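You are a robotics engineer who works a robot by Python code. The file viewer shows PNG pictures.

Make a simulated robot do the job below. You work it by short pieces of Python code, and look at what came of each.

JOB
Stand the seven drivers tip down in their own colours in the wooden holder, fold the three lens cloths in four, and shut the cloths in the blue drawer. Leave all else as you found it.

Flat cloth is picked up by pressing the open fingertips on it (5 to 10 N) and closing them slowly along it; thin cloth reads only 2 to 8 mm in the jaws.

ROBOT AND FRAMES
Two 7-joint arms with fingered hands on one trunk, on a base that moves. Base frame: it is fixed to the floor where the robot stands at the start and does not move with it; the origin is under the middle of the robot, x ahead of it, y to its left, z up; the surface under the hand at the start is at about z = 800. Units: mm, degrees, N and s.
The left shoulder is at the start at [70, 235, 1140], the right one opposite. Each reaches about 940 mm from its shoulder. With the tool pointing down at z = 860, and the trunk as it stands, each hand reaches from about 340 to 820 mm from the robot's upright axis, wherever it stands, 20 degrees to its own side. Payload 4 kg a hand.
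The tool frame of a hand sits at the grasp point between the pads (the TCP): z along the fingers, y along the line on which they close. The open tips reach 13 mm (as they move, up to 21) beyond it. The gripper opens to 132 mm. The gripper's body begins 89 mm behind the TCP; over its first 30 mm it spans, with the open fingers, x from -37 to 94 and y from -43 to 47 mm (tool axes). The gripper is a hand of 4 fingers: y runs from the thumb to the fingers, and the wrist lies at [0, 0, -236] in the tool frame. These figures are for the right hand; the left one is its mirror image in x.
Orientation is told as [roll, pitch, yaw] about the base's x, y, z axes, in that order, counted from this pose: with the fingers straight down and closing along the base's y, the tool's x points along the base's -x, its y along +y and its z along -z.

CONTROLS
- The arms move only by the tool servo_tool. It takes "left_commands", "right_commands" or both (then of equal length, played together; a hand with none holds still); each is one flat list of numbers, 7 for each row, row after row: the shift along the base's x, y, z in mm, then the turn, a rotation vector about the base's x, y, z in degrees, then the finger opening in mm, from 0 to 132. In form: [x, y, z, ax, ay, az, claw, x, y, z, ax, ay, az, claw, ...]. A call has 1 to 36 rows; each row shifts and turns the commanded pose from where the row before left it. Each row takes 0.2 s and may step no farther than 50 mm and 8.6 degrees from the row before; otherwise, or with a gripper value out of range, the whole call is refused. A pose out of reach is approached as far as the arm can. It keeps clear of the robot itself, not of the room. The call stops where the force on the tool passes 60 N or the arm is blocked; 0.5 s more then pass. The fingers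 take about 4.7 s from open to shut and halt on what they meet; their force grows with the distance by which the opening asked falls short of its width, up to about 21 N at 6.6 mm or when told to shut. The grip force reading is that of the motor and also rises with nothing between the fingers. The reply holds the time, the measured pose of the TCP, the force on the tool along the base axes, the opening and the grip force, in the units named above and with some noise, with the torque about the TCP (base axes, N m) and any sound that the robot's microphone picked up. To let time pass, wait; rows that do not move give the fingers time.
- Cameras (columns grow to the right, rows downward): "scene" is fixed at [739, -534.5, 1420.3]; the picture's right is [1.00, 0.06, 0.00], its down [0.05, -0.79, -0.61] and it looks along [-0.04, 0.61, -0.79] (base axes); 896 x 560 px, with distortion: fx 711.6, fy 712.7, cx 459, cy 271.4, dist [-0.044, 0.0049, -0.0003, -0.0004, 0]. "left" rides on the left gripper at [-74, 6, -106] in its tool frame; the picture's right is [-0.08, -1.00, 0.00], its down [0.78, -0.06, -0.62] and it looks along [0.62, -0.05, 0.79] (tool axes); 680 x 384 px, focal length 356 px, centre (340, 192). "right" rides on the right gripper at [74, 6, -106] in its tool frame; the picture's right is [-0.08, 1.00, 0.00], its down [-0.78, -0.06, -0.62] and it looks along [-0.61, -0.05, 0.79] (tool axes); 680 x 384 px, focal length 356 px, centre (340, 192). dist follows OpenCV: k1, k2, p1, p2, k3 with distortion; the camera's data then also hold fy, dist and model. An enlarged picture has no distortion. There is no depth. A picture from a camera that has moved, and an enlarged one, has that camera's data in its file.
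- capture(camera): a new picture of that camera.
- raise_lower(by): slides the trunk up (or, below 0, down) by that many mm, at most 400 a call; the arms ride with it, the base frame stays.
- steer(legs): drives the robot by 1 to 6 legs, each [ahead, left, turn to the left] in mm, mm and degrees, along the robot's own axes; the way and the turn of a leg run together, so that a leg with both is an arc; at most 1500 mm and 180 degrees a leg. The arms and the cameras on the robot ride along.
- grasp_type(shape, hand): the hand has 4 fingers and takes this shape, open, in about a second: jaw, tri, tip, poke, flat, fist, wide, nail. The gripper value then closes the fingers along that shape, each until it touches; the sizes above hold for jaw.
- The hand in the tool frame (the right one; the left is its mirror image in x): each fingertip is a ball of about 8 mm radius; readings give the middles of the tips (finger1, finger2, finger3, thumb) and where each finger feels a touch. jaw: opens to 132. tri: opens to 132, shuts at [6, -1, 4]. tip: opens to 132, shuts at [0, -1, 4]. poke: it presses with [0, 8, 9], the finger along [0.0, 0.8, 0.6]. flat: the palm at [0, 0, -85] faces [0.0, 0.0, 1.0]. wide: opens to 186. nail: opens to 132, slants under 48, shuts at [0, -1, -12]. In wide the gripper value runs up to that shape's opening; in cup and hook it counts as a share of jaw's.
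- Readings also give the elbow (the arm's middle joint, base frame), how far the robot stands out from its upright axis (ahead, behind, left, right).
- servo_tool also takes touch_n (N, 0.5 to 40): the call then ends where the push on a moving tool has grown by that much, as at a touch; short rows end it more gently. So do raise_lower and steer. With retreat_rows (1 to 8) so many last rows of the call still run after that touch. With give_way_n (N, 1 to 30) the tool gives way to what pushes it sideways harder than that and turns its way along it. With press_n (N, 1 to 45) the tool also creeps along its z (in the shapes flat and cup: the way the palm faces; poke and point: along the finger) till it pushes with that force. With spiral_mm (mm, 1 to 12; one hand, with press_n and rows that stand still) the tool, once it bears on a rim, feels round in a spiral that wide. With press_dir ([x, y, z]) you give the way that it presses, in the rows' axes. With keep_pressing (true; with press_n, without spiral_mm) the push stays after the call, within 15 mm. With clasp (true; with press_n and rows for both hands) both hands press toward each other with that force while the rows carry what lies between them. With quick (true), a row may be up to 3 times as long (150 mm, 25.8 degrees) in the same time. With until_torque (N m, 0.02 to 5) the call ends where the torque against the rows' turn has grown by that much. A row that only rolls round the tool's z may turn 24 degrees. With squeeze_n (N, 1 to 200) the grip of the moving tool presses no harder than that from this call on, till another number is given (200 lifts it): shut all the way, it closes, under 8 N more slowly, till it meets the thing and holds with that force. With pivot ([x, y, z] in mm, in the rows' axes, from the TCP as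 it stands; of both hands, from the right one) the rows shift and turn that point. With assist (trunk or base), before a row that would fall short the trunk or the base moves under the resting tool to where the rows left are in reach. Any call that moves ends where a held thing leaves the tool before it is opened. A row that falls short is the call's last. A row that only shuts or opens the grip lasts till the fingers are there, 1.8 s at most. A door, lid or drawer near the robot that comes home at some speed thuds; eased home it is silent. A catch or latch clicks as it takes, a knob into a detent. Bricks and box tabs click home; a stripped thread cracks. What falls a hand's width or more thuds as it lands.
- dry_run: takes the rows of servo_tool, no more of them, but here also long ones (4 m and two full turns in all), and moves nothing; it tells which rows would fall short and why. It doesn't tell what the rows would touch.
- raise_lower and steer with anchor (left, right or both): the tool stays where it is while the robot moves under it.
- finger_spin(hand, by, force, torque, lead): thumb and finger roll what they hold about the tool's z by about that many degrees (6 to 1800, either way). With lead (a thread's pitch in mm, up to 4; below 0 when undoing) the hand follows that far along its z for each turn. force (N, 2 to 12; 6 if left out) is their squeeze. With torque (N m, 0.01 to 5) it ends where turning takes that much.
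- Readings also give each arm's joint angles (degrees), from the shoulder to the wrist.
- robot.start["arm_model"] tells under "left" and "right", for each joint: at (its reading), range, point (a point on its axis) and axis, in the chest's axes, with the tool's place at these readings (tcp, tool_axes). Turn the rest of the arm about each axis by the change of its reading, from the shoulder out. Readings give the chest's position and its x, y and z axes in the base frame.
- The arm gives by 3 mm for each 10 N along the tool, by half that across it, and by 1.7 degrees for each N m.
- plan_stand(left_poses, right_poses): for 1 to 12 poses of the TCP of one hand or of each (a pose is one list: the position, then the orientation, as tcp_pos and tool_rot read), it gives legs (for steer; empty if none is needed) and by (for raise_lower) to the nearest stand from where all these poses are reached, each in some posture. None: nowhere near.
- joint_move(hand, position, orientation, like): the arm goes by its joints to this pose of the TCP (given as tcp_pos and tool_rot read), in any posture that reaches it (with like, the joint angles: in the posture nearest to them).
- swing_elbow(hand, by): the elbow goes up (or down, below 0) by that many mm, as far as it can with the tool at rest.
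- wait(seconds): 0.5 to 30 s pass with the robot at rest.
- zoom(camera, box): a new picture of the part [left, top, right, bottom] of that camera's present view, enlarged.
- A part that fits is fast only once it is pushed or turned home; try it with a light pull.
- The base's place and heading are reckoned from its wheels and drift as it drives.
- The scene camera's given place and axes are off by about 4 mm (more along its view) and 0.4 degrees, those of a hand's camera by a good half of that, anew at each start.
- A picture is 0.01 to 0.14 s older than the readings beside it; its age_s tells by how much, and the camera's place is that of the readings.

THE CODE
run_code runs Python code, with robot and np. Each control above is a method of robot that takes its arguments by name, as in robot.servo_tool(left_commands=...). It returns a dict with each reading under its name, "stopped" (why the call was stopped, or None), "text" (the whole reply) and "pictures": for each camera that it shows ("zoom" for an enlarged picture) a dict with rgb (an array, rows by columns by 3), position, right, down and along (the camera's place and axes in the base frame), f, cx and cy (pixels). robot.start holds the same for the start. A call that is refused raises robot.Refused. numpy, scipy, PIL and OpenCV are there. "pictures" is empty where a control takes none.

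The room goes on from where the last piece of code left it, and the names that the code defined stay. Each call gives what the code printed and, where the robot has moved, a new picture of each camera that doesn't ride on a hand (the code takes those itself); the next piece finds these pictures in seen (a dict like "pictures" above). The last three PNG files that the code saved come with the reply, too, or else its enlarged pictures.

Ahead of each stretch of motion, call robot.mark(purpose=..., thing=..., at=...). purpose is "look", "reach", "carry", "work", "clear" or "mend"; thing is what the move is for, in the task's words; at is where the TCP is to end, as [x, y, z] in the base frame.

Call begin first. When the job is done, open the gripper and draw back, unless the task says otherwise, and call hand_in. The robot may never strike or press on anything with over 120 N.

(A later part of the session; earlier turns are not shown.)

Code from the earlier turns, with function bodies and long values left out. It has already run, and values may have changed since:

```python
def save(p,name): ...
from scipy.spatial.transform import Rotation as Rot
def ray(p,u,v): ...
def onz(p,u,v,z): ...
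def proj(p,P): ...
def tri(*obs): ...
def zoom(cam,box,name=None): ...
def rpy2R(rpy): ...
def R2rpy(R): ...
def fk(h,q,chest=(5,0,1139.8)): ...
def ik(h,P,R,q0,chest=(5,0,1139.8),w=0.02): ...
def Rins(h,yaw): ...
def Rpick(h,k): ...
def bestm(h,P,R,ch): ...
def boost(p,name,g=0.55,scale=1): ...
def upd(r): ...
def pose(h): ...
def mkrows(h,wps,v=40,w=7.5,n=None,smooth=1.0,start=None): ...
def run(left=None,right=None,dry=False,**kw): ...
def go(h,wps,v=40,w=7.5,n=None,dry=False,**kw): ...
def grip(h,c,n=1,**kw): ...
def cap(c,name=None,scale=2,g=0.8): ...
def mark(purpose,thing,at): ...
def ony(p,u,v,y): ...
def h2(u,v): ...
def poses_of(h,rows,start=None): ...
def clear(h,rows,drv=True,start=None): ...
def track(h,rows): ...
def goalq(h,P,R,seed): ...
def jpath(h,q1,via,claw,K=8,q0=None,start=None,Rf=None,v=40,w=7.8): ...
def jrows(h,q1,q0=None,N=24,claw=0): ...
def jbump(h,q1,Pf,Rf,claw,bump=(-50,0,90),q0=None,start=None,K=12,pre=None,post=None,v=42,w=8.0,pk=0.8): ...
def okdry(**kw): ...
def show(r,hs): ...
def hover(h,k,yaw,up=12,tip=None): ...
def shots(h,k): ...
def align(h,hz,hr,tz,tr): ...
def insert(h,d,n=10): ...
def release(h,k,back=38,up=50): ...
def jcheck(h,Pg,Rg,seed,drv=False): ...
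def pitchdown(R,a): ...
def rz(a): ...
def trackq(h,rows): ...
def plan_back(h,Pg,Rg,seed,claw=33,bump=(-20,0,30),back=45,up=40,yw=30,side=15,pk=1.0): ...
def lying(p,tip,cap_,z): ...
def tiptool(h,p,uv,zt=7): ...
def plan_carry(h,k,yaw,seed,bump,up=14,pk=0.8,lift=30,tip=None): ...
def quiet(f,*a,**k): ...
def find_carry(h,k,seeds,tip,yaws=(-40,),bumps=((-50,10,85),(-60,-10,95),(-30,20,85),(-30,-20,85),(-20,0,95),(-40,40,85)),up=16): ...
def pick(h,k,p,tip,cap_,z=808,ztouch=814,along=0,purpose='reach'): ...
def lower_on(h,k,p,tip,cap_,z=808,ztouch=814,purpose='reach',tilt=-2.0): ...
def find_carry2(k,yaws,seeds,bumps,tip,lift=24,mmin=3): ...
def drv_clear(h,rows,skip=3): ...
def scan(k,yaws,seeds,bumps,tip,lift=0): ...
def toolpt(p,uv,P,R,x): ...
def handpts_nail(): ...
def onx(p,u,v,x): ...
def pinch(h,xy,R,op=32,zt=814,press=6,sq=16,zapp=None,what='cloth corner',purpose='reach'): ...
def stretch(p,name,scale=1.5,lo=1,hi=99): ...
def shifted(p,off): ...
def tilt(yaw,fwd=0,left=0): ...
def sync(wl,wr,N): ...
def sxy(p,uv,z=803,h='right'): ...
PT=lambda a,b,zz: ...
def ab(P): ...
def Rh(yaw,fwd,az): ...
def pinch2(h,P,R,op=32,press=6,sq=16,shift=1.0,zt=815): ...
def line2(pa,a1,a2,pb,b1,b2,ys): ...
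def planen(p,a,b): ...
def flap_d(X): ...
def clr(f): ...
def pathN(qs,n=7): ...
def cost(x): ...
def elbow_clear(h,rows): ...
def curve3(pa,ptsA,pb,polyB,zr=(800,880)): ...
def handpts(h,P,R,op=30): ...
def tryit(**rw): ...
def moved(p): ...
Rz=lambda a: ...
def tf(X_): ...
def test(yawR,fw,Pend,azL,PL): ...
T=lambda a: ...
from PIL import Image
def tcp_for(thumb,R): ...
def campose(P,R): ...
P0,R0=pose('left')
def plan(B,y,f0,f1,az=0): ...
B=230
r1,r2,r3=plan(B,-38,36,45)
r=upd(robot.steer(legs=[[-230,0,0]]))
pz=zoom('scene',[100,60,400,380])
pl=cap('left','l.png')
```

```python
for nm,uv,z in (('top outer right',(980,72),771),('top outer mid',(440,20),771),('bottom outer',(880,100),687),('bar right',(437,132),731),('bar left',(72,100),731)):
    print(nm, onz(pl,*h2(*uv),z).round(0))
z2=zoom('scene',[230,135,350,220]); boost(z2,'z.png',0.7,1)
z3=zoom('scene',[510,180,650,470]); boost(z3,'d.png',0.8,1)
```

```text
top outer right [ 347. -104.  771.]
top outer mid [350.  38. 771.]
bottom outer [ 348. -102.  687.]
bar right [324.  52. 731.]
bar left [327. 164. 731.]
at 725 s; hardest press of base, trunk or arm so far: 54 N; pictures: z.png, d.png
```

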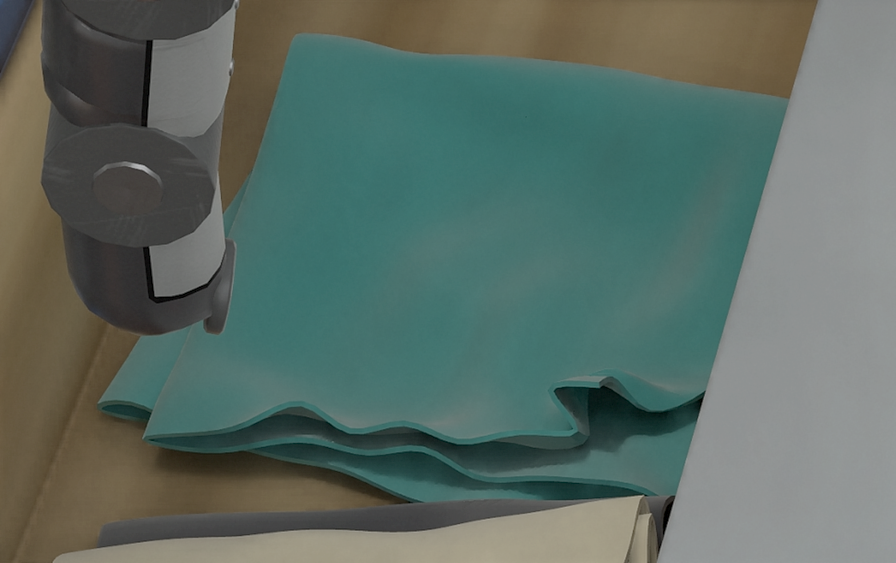

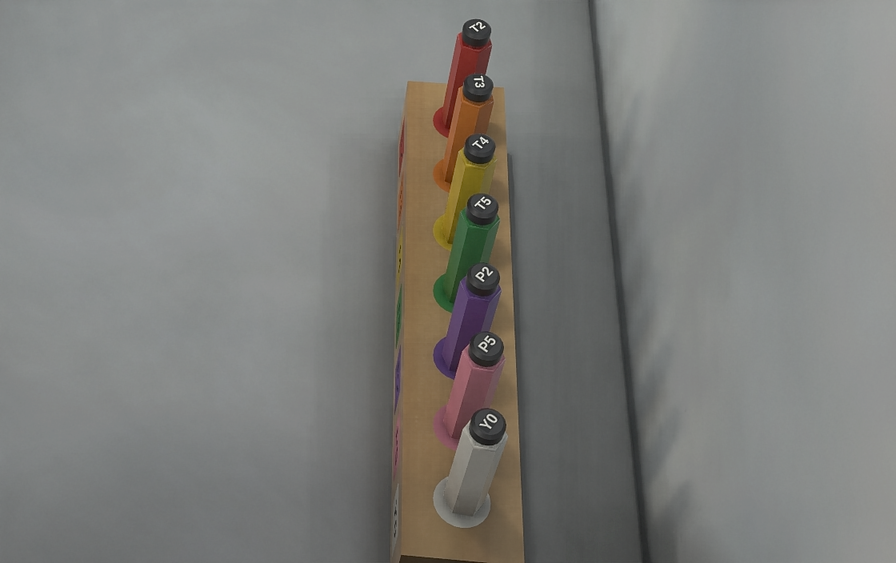

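```python
Ra=Rh(0,36,-1); Rb=Rh(0,45,-1)
Pa=np.array([308,-38,724.])
r2=mkrows('left',[([293,-35,785],Rh(0,31,-1),38.7),([299,-38,738],Ra,38.7),(Pa,Ra,38.7)],v=28,w=5)
r3=mkrows('left',[([495,-42.5,724],Rb,38.7)],v=12,w=5,start=(Pa,Ra))
r4=mkrows('left',[([525,-43.2,724],Rb,38.7)],v=12,w=5,start=(np.array([495,-42.5,724]),Rb))
print(tryit(left=np.vstack([r2,r3,r4])),len(r2),len(r3)); elbow_clear('left',np.vstack([r2,r3,r4]))
mx=max(handpts('left',P,R,39)[handpts('left',P,R,39)[:,2]<780][:,0].max(initial=0) for P,R in poses_of('left',r2)); print('lead x',mx)
if tryit(left=np.vstack([r2,r3,r4]))=='OK':
    mark('reach','blue drawer',Pa)
    r=run(left=r2)
    pl=cap('left','l.png')
    pz=zoom('scene',[60,160,300,400]); boost(pz,'z.png',0.8,1)
```

```text
OK 7 18
elbow: flap 374 left wall 362 q end [  99.  -13. -139.   86.  -48.  -32.  -79.] [ 297.  143. 1170.]
lead x 339.22317954235376
t 726.8 stopped: None
  left [307.8, -38.2, 723.6] [0.1, -35.7, -1.1] F [-0.4, -0.1, 0.1] op 38.7 g 0.1 q [102, -21, -129, 116, -73, -33, -40] el [278, 90, 1182]
at 727 s; hardest press of base, trunk or arm so far: 54 N; pictures: scene, l.png, z.png
```

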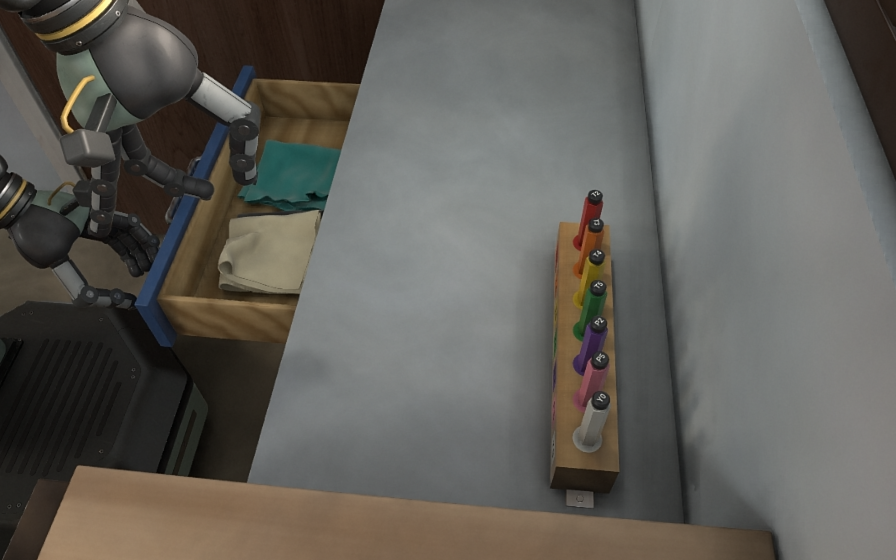

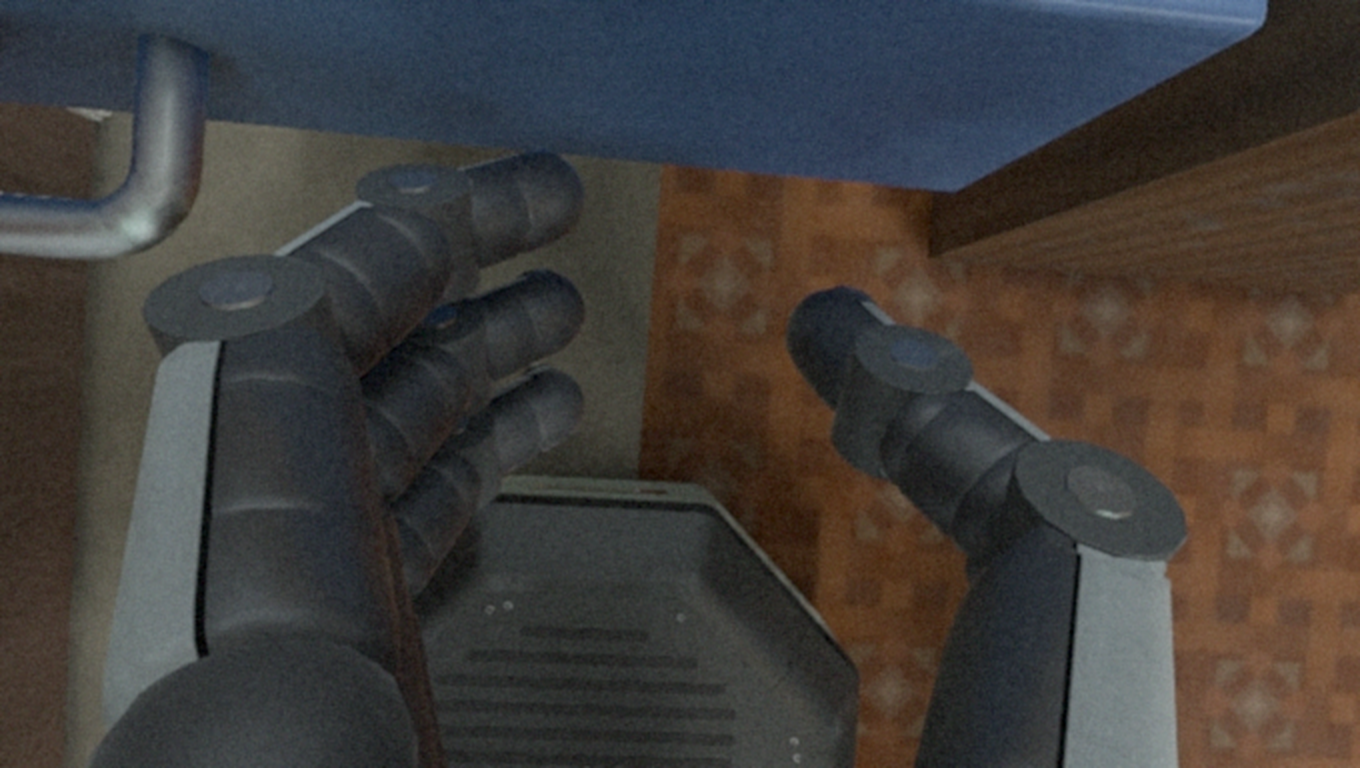

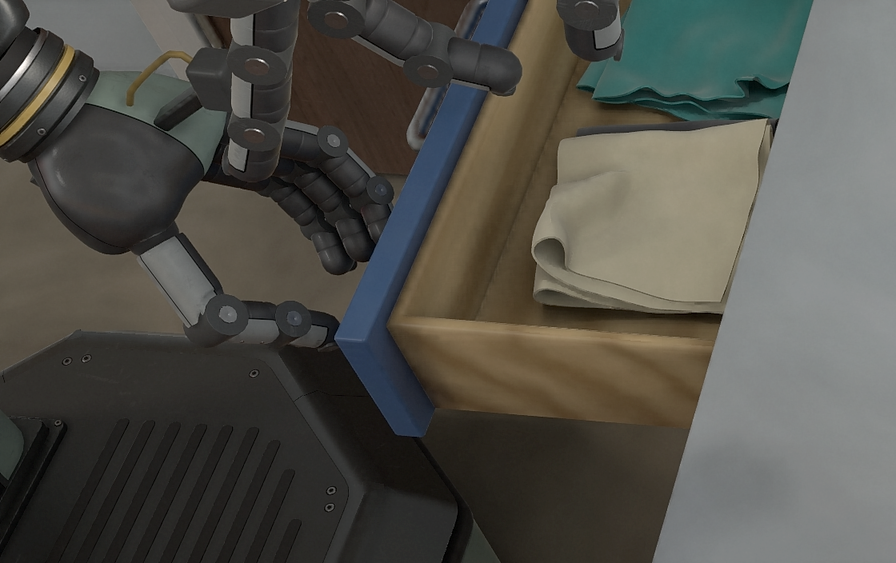

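```python
P,R=pose('left')
steps=np.array([3,5,5,6,8,10]+[12]*10+[10,8,5,3]); print(steps.sum(),P[0]+steps.sum())
rv=np.degrees(Rot.from_matrix(Rb@R.T).as_rotvec())
w=steps/steps.sum()
rows=np.array([np.r_[s,-0.024*s,0,rv*k,38.7] for s,k in zip(steps,w)])
print(tryit(left=rows))
mark('work','blue drawer',[513,-43,724])
r=run(left=rows)
print([l for l in r['text'].split('\n') if 'sound' in l.lower() or 'touch' in l.lower()])
pl=cap('left','l.png')
pz=zoom('scene',[180,60,420,400]); boost(pz,'z.png',0.8,1)
```

```text
183 490.8
OK
t 731.2 stopped: None
  left [488.3, -43.3, 723.2] [-0.1, -45.3, -0.9] F [-5.3, -0.2, -0.3] op 39.0 g 0.0 q [93, -6, -126, 92, -61, -44, -80] el [311, 178, 1135]
   ['left_touch: [[-28.0, 27.1, 14.6], -, -, -]']
['left_touch: [[-28.0, 27.1, 14.6], -, -, -]']
at 731 s; hardest press of base, trunk or arm so far: 54 N; pictures: scene, l.png, z.png
```

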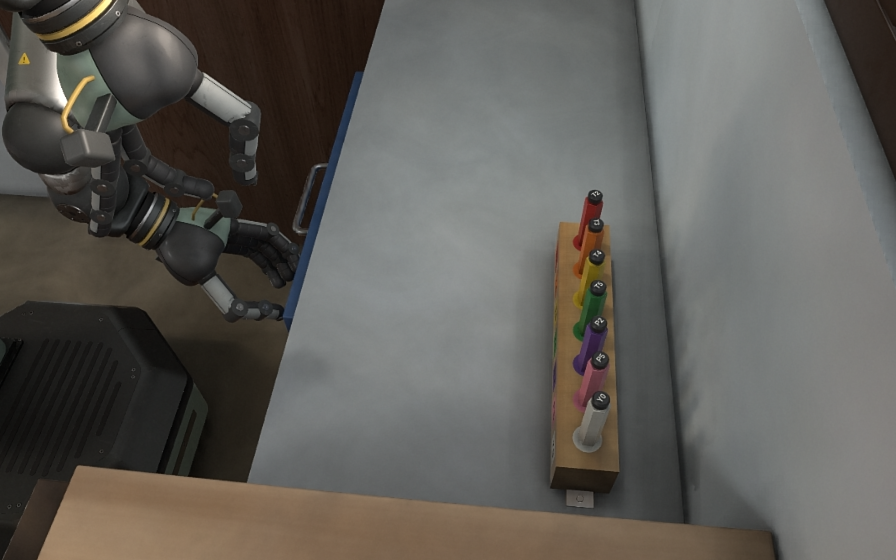

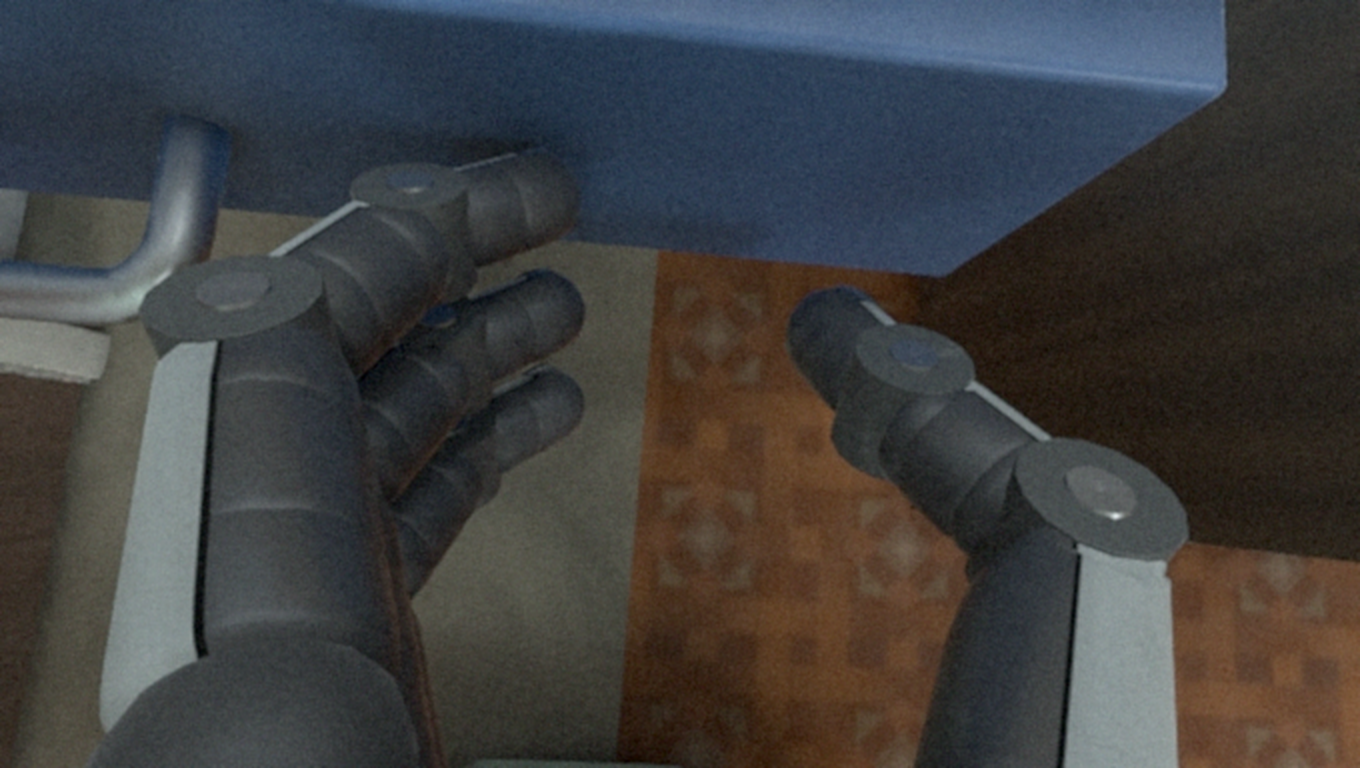

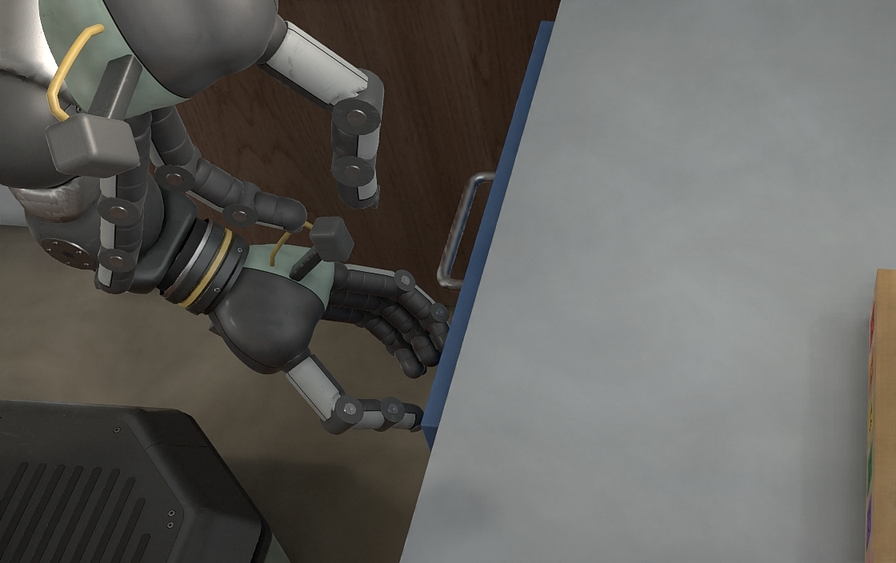

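```python
steps=[2,3,3,3,3,2]+[1.5]*16
rows=np.array([[s,-0.024*s,0,0,0,0,38.7] for s in steps])
mark('work','blue drawer',[513,-44,724])
r=run(left=rows,touch_n=7)
print([l for l in r['text'].split('\n') if 'sound' in l.lower() or 'heard' in l.lower()])
pl=cap('left','l.png')
pz=zoom('scene',[180,60,420,400]); boost(pz,'z.png',0.8,1)
```

```text
t 735.4 stopped: stopped in row 19 (left hand): the force on the tool changed by as much as was asked; the commanded pose now lies on the row's line, as far along as the tool got
  left [517.1, -44.7, 724.0] [-0.1, -45.5, -0.8] F [-5.1, -0.9, 0.3] op 38.5 g 0.1 q [91, -4, -124, 87, -57, -43, -88] el [313, 190, 1127]
   ['left_touch: [[-28.4, 28.0, 15.3], -, -, -]', 'heard: thud']
['heard: thud']
at 735 s; hardest press of base, trunk or arm so far: 54 N; pictures: scene, l.png, z.png
```

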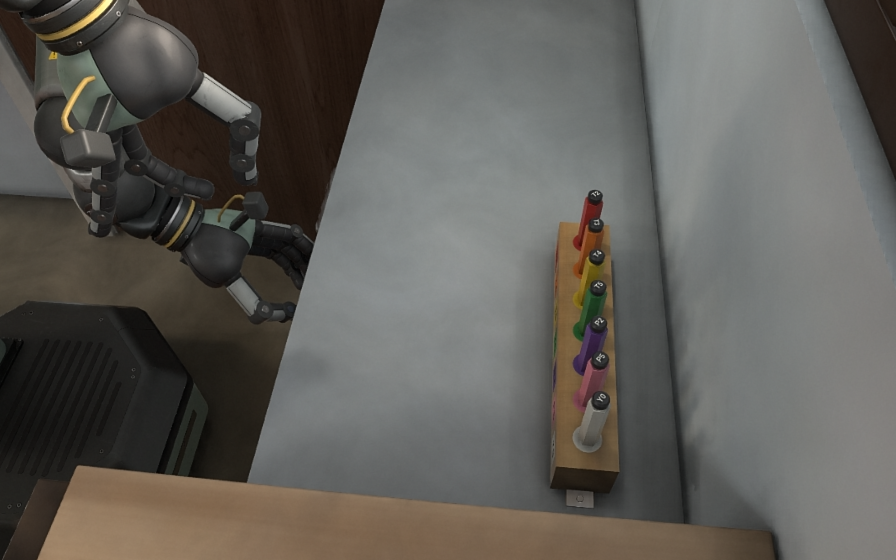

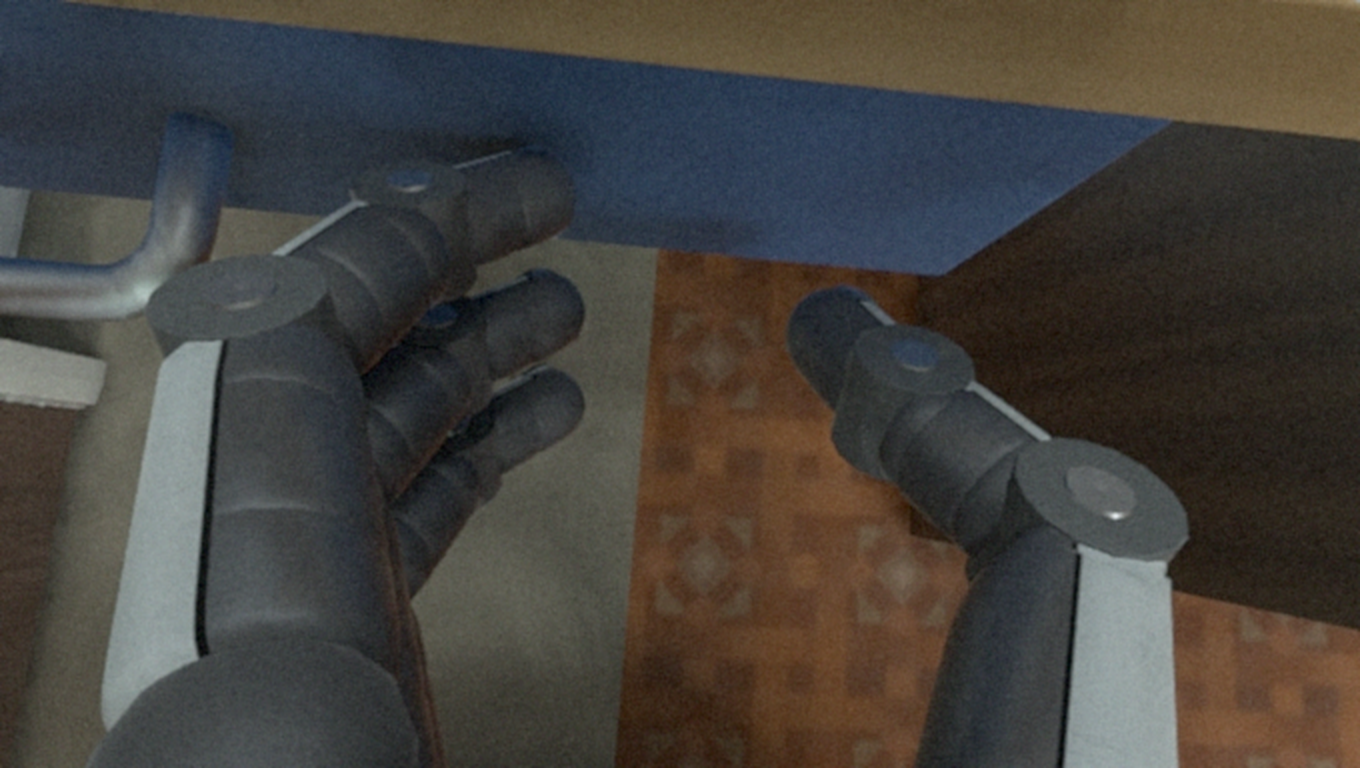

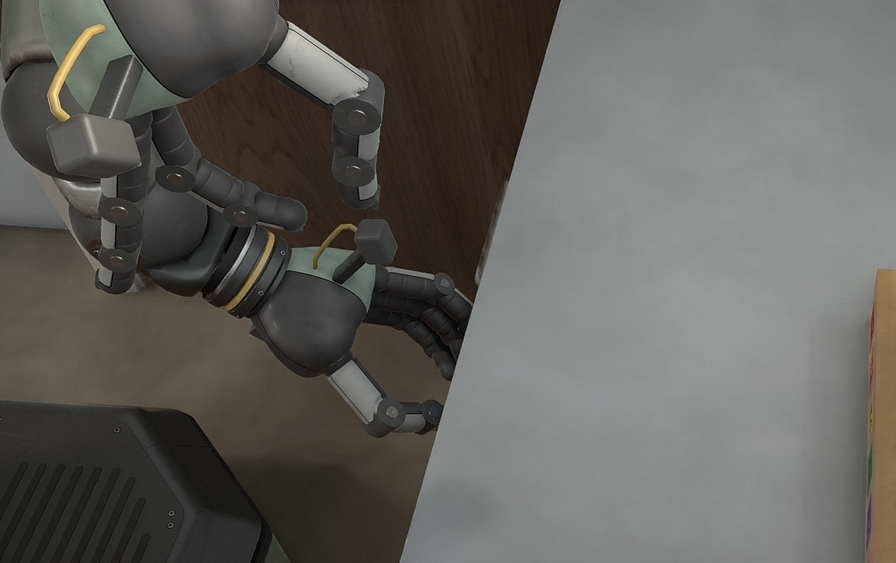

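```python
P,R=pose('left')
Pe=np.array([385,-25,790.]); Re=Rh(0,40,-1)
rl=mkrows('left',[(P+[-45,0,4],R,38.7),(Pe,Re,100)],v=14,w=5)
rr=np.zeros((len(rl),7)); rr[:,6]=np.linspace(28,95,len(rl))
print(len(rl),tryit(left=rl,right=rr)); elbow_clear('left',rl)
if tryit(left=rl,right=rr)=='OK':
    mark('clear','blue drawer',Pe)
    r=run(left=rl,right=rr)
    pl=cap('left','l.png'); pr=cap('right','r.png')
    s0=robot.start['pictures']['scene']['rgb']; s1=robot.capture(camera='scene')['pictures']['scene']['rgb']
    a=np.hstack([s0[130:270,280:370],s1[130:270,280:370]])
    Image.fromarray((255*(a/255.)**0.7).astype(np.uint8)).resize((a.shape[1]*6,a.shape[0]*6),Image.LANCZOS).save('cmp.png')
```

```text
13 OK
elbow: flap 411 left wall 350 q end [  99.   -5. -116.  114.  -81.  -38.  -58.] [ 306.  186. 1180.]
t 739.1 stopped: None
  left [387.3, -23.2, 789.8] [0.1, -40.1, -1.4] F [-0.7, -0.3, -0.5] op 97.8 g 0.1 q [105, -8, -122, 116, -75, -35, -55] el [300, 166, 1213]
  right [519.6, -137.5, 1010.2] [-17.9, 0.2, 99.6] F [-0.1, -0.4, 0.2] op 94.4 g 0.1 q [133, 24, -124, 96, -62, 21, -30] el [213, -350, 1348]
at 739 s; hardest press of base, trunk or arm so far: 54 N; pictures: scene, l.png, r.png, cmp.png
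```

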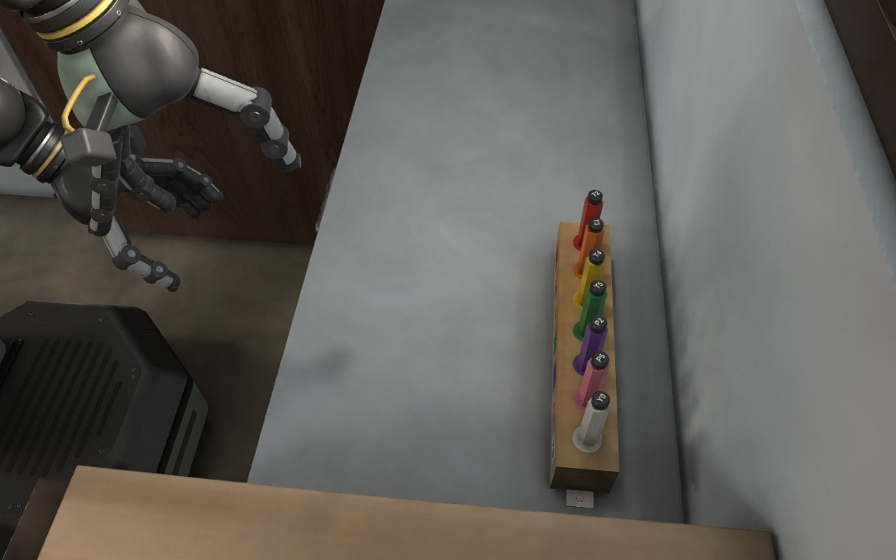

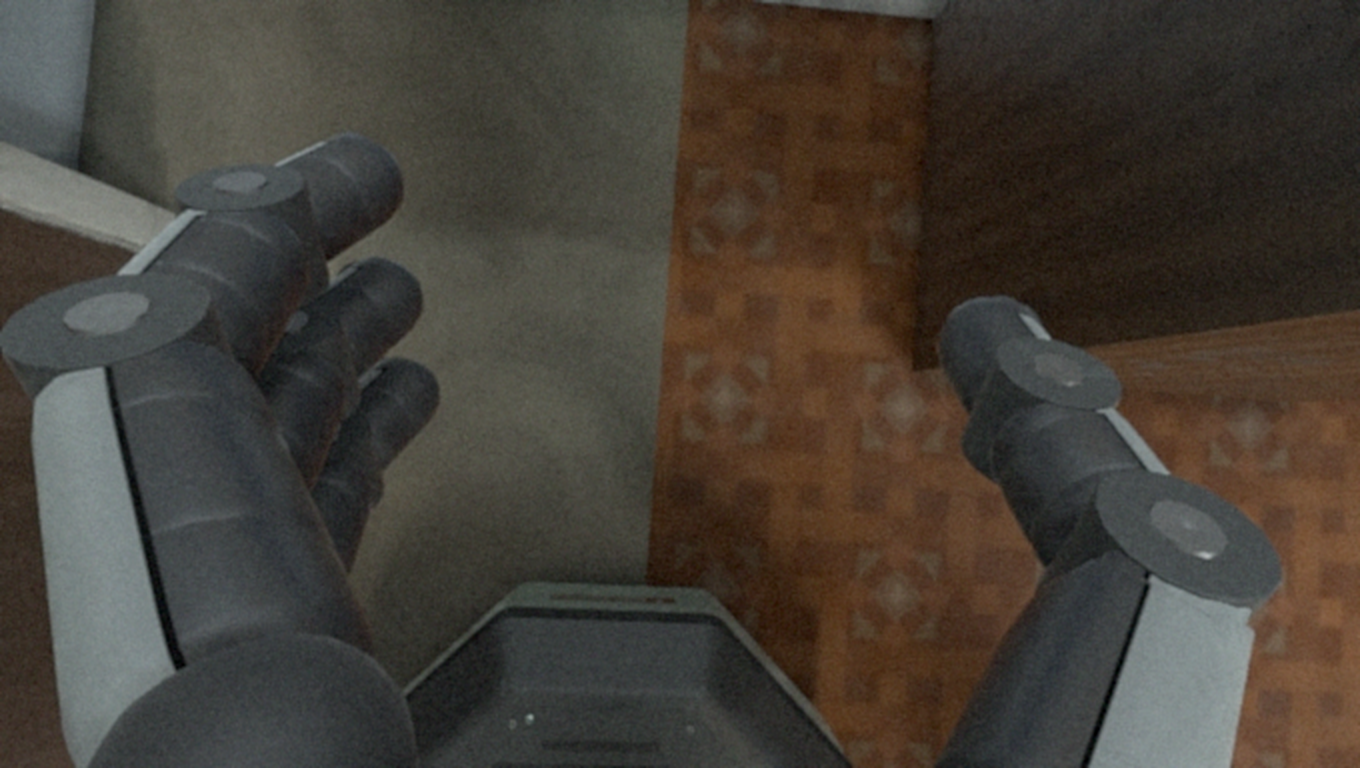

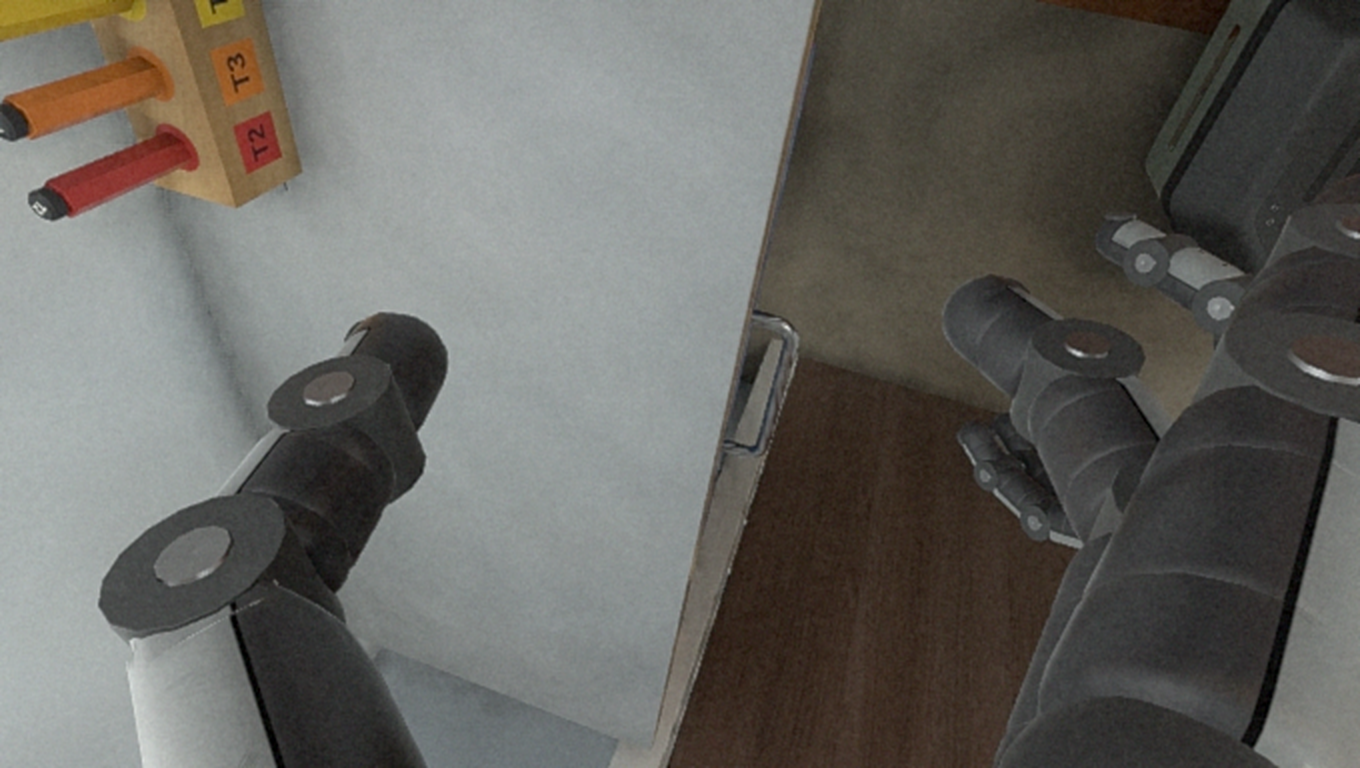

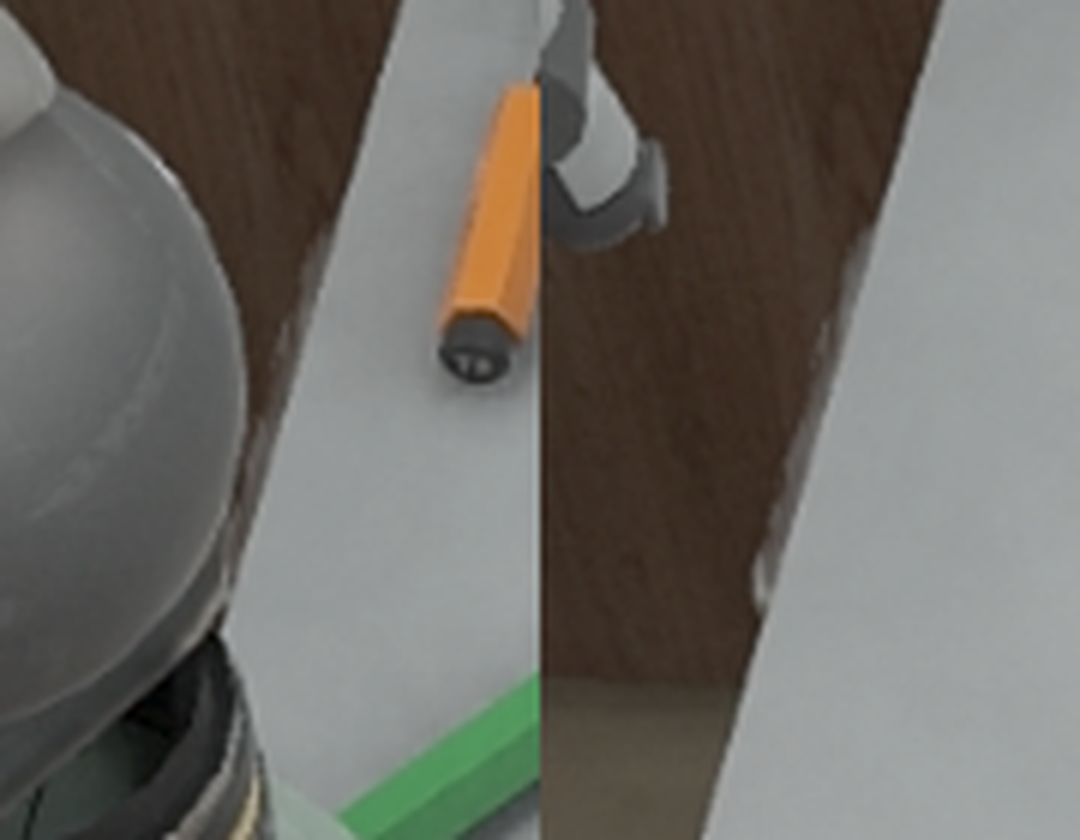

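```python
s1=robot.capture(camera='scene')['pictures']['scene']['rgb']
Image.fromarray(np.vstack([s0,s1])).save('cmp.png')
z3=zoom('scene',[500,180,680,320]); boost(z3,'d1.png',0.8,1)
z4=zoom('scene',[500,320,680,520]); boost(z4,'d2.png',0.8,1)
```

```text
at 739 s; hardest press of base, trunk or arm so far: 54 N; pictures: cmp.png, d1.png, d2.png
```

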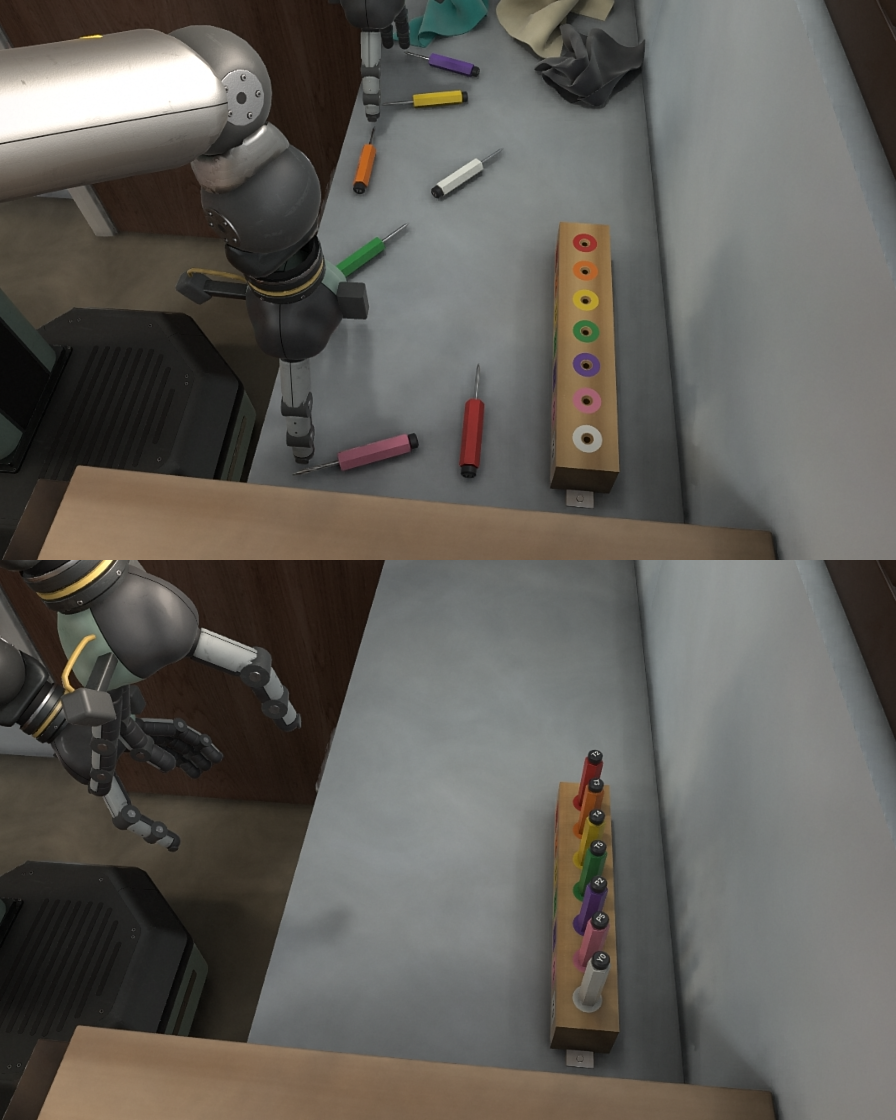

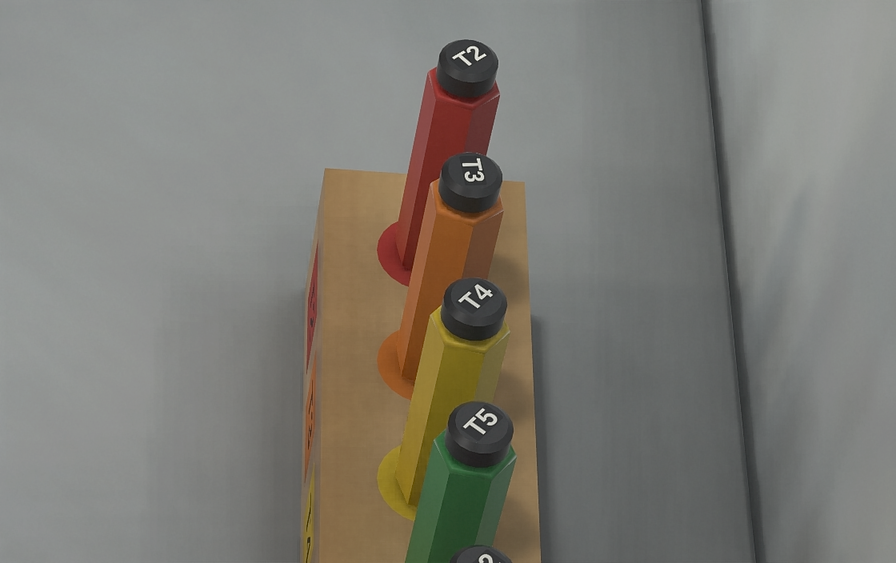

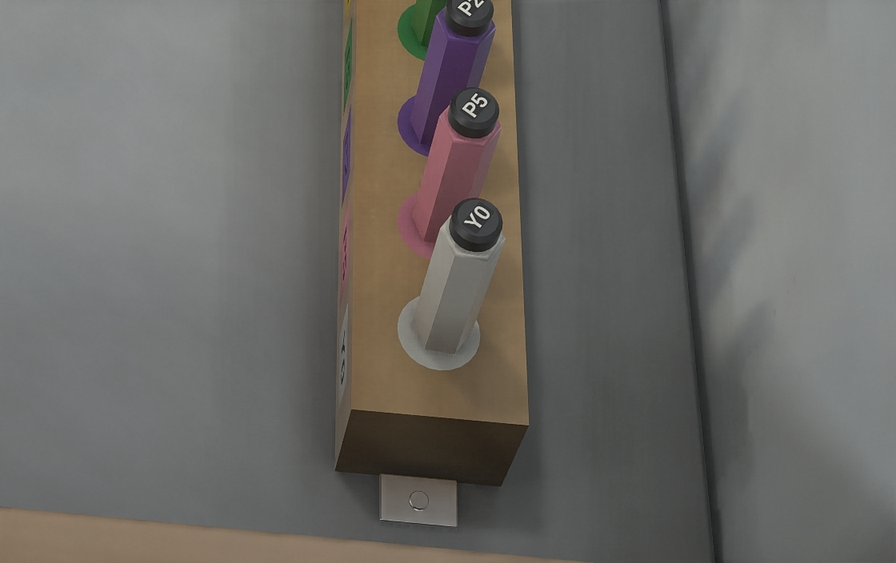

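Request:
hand_in()

```text
Handed in.
```

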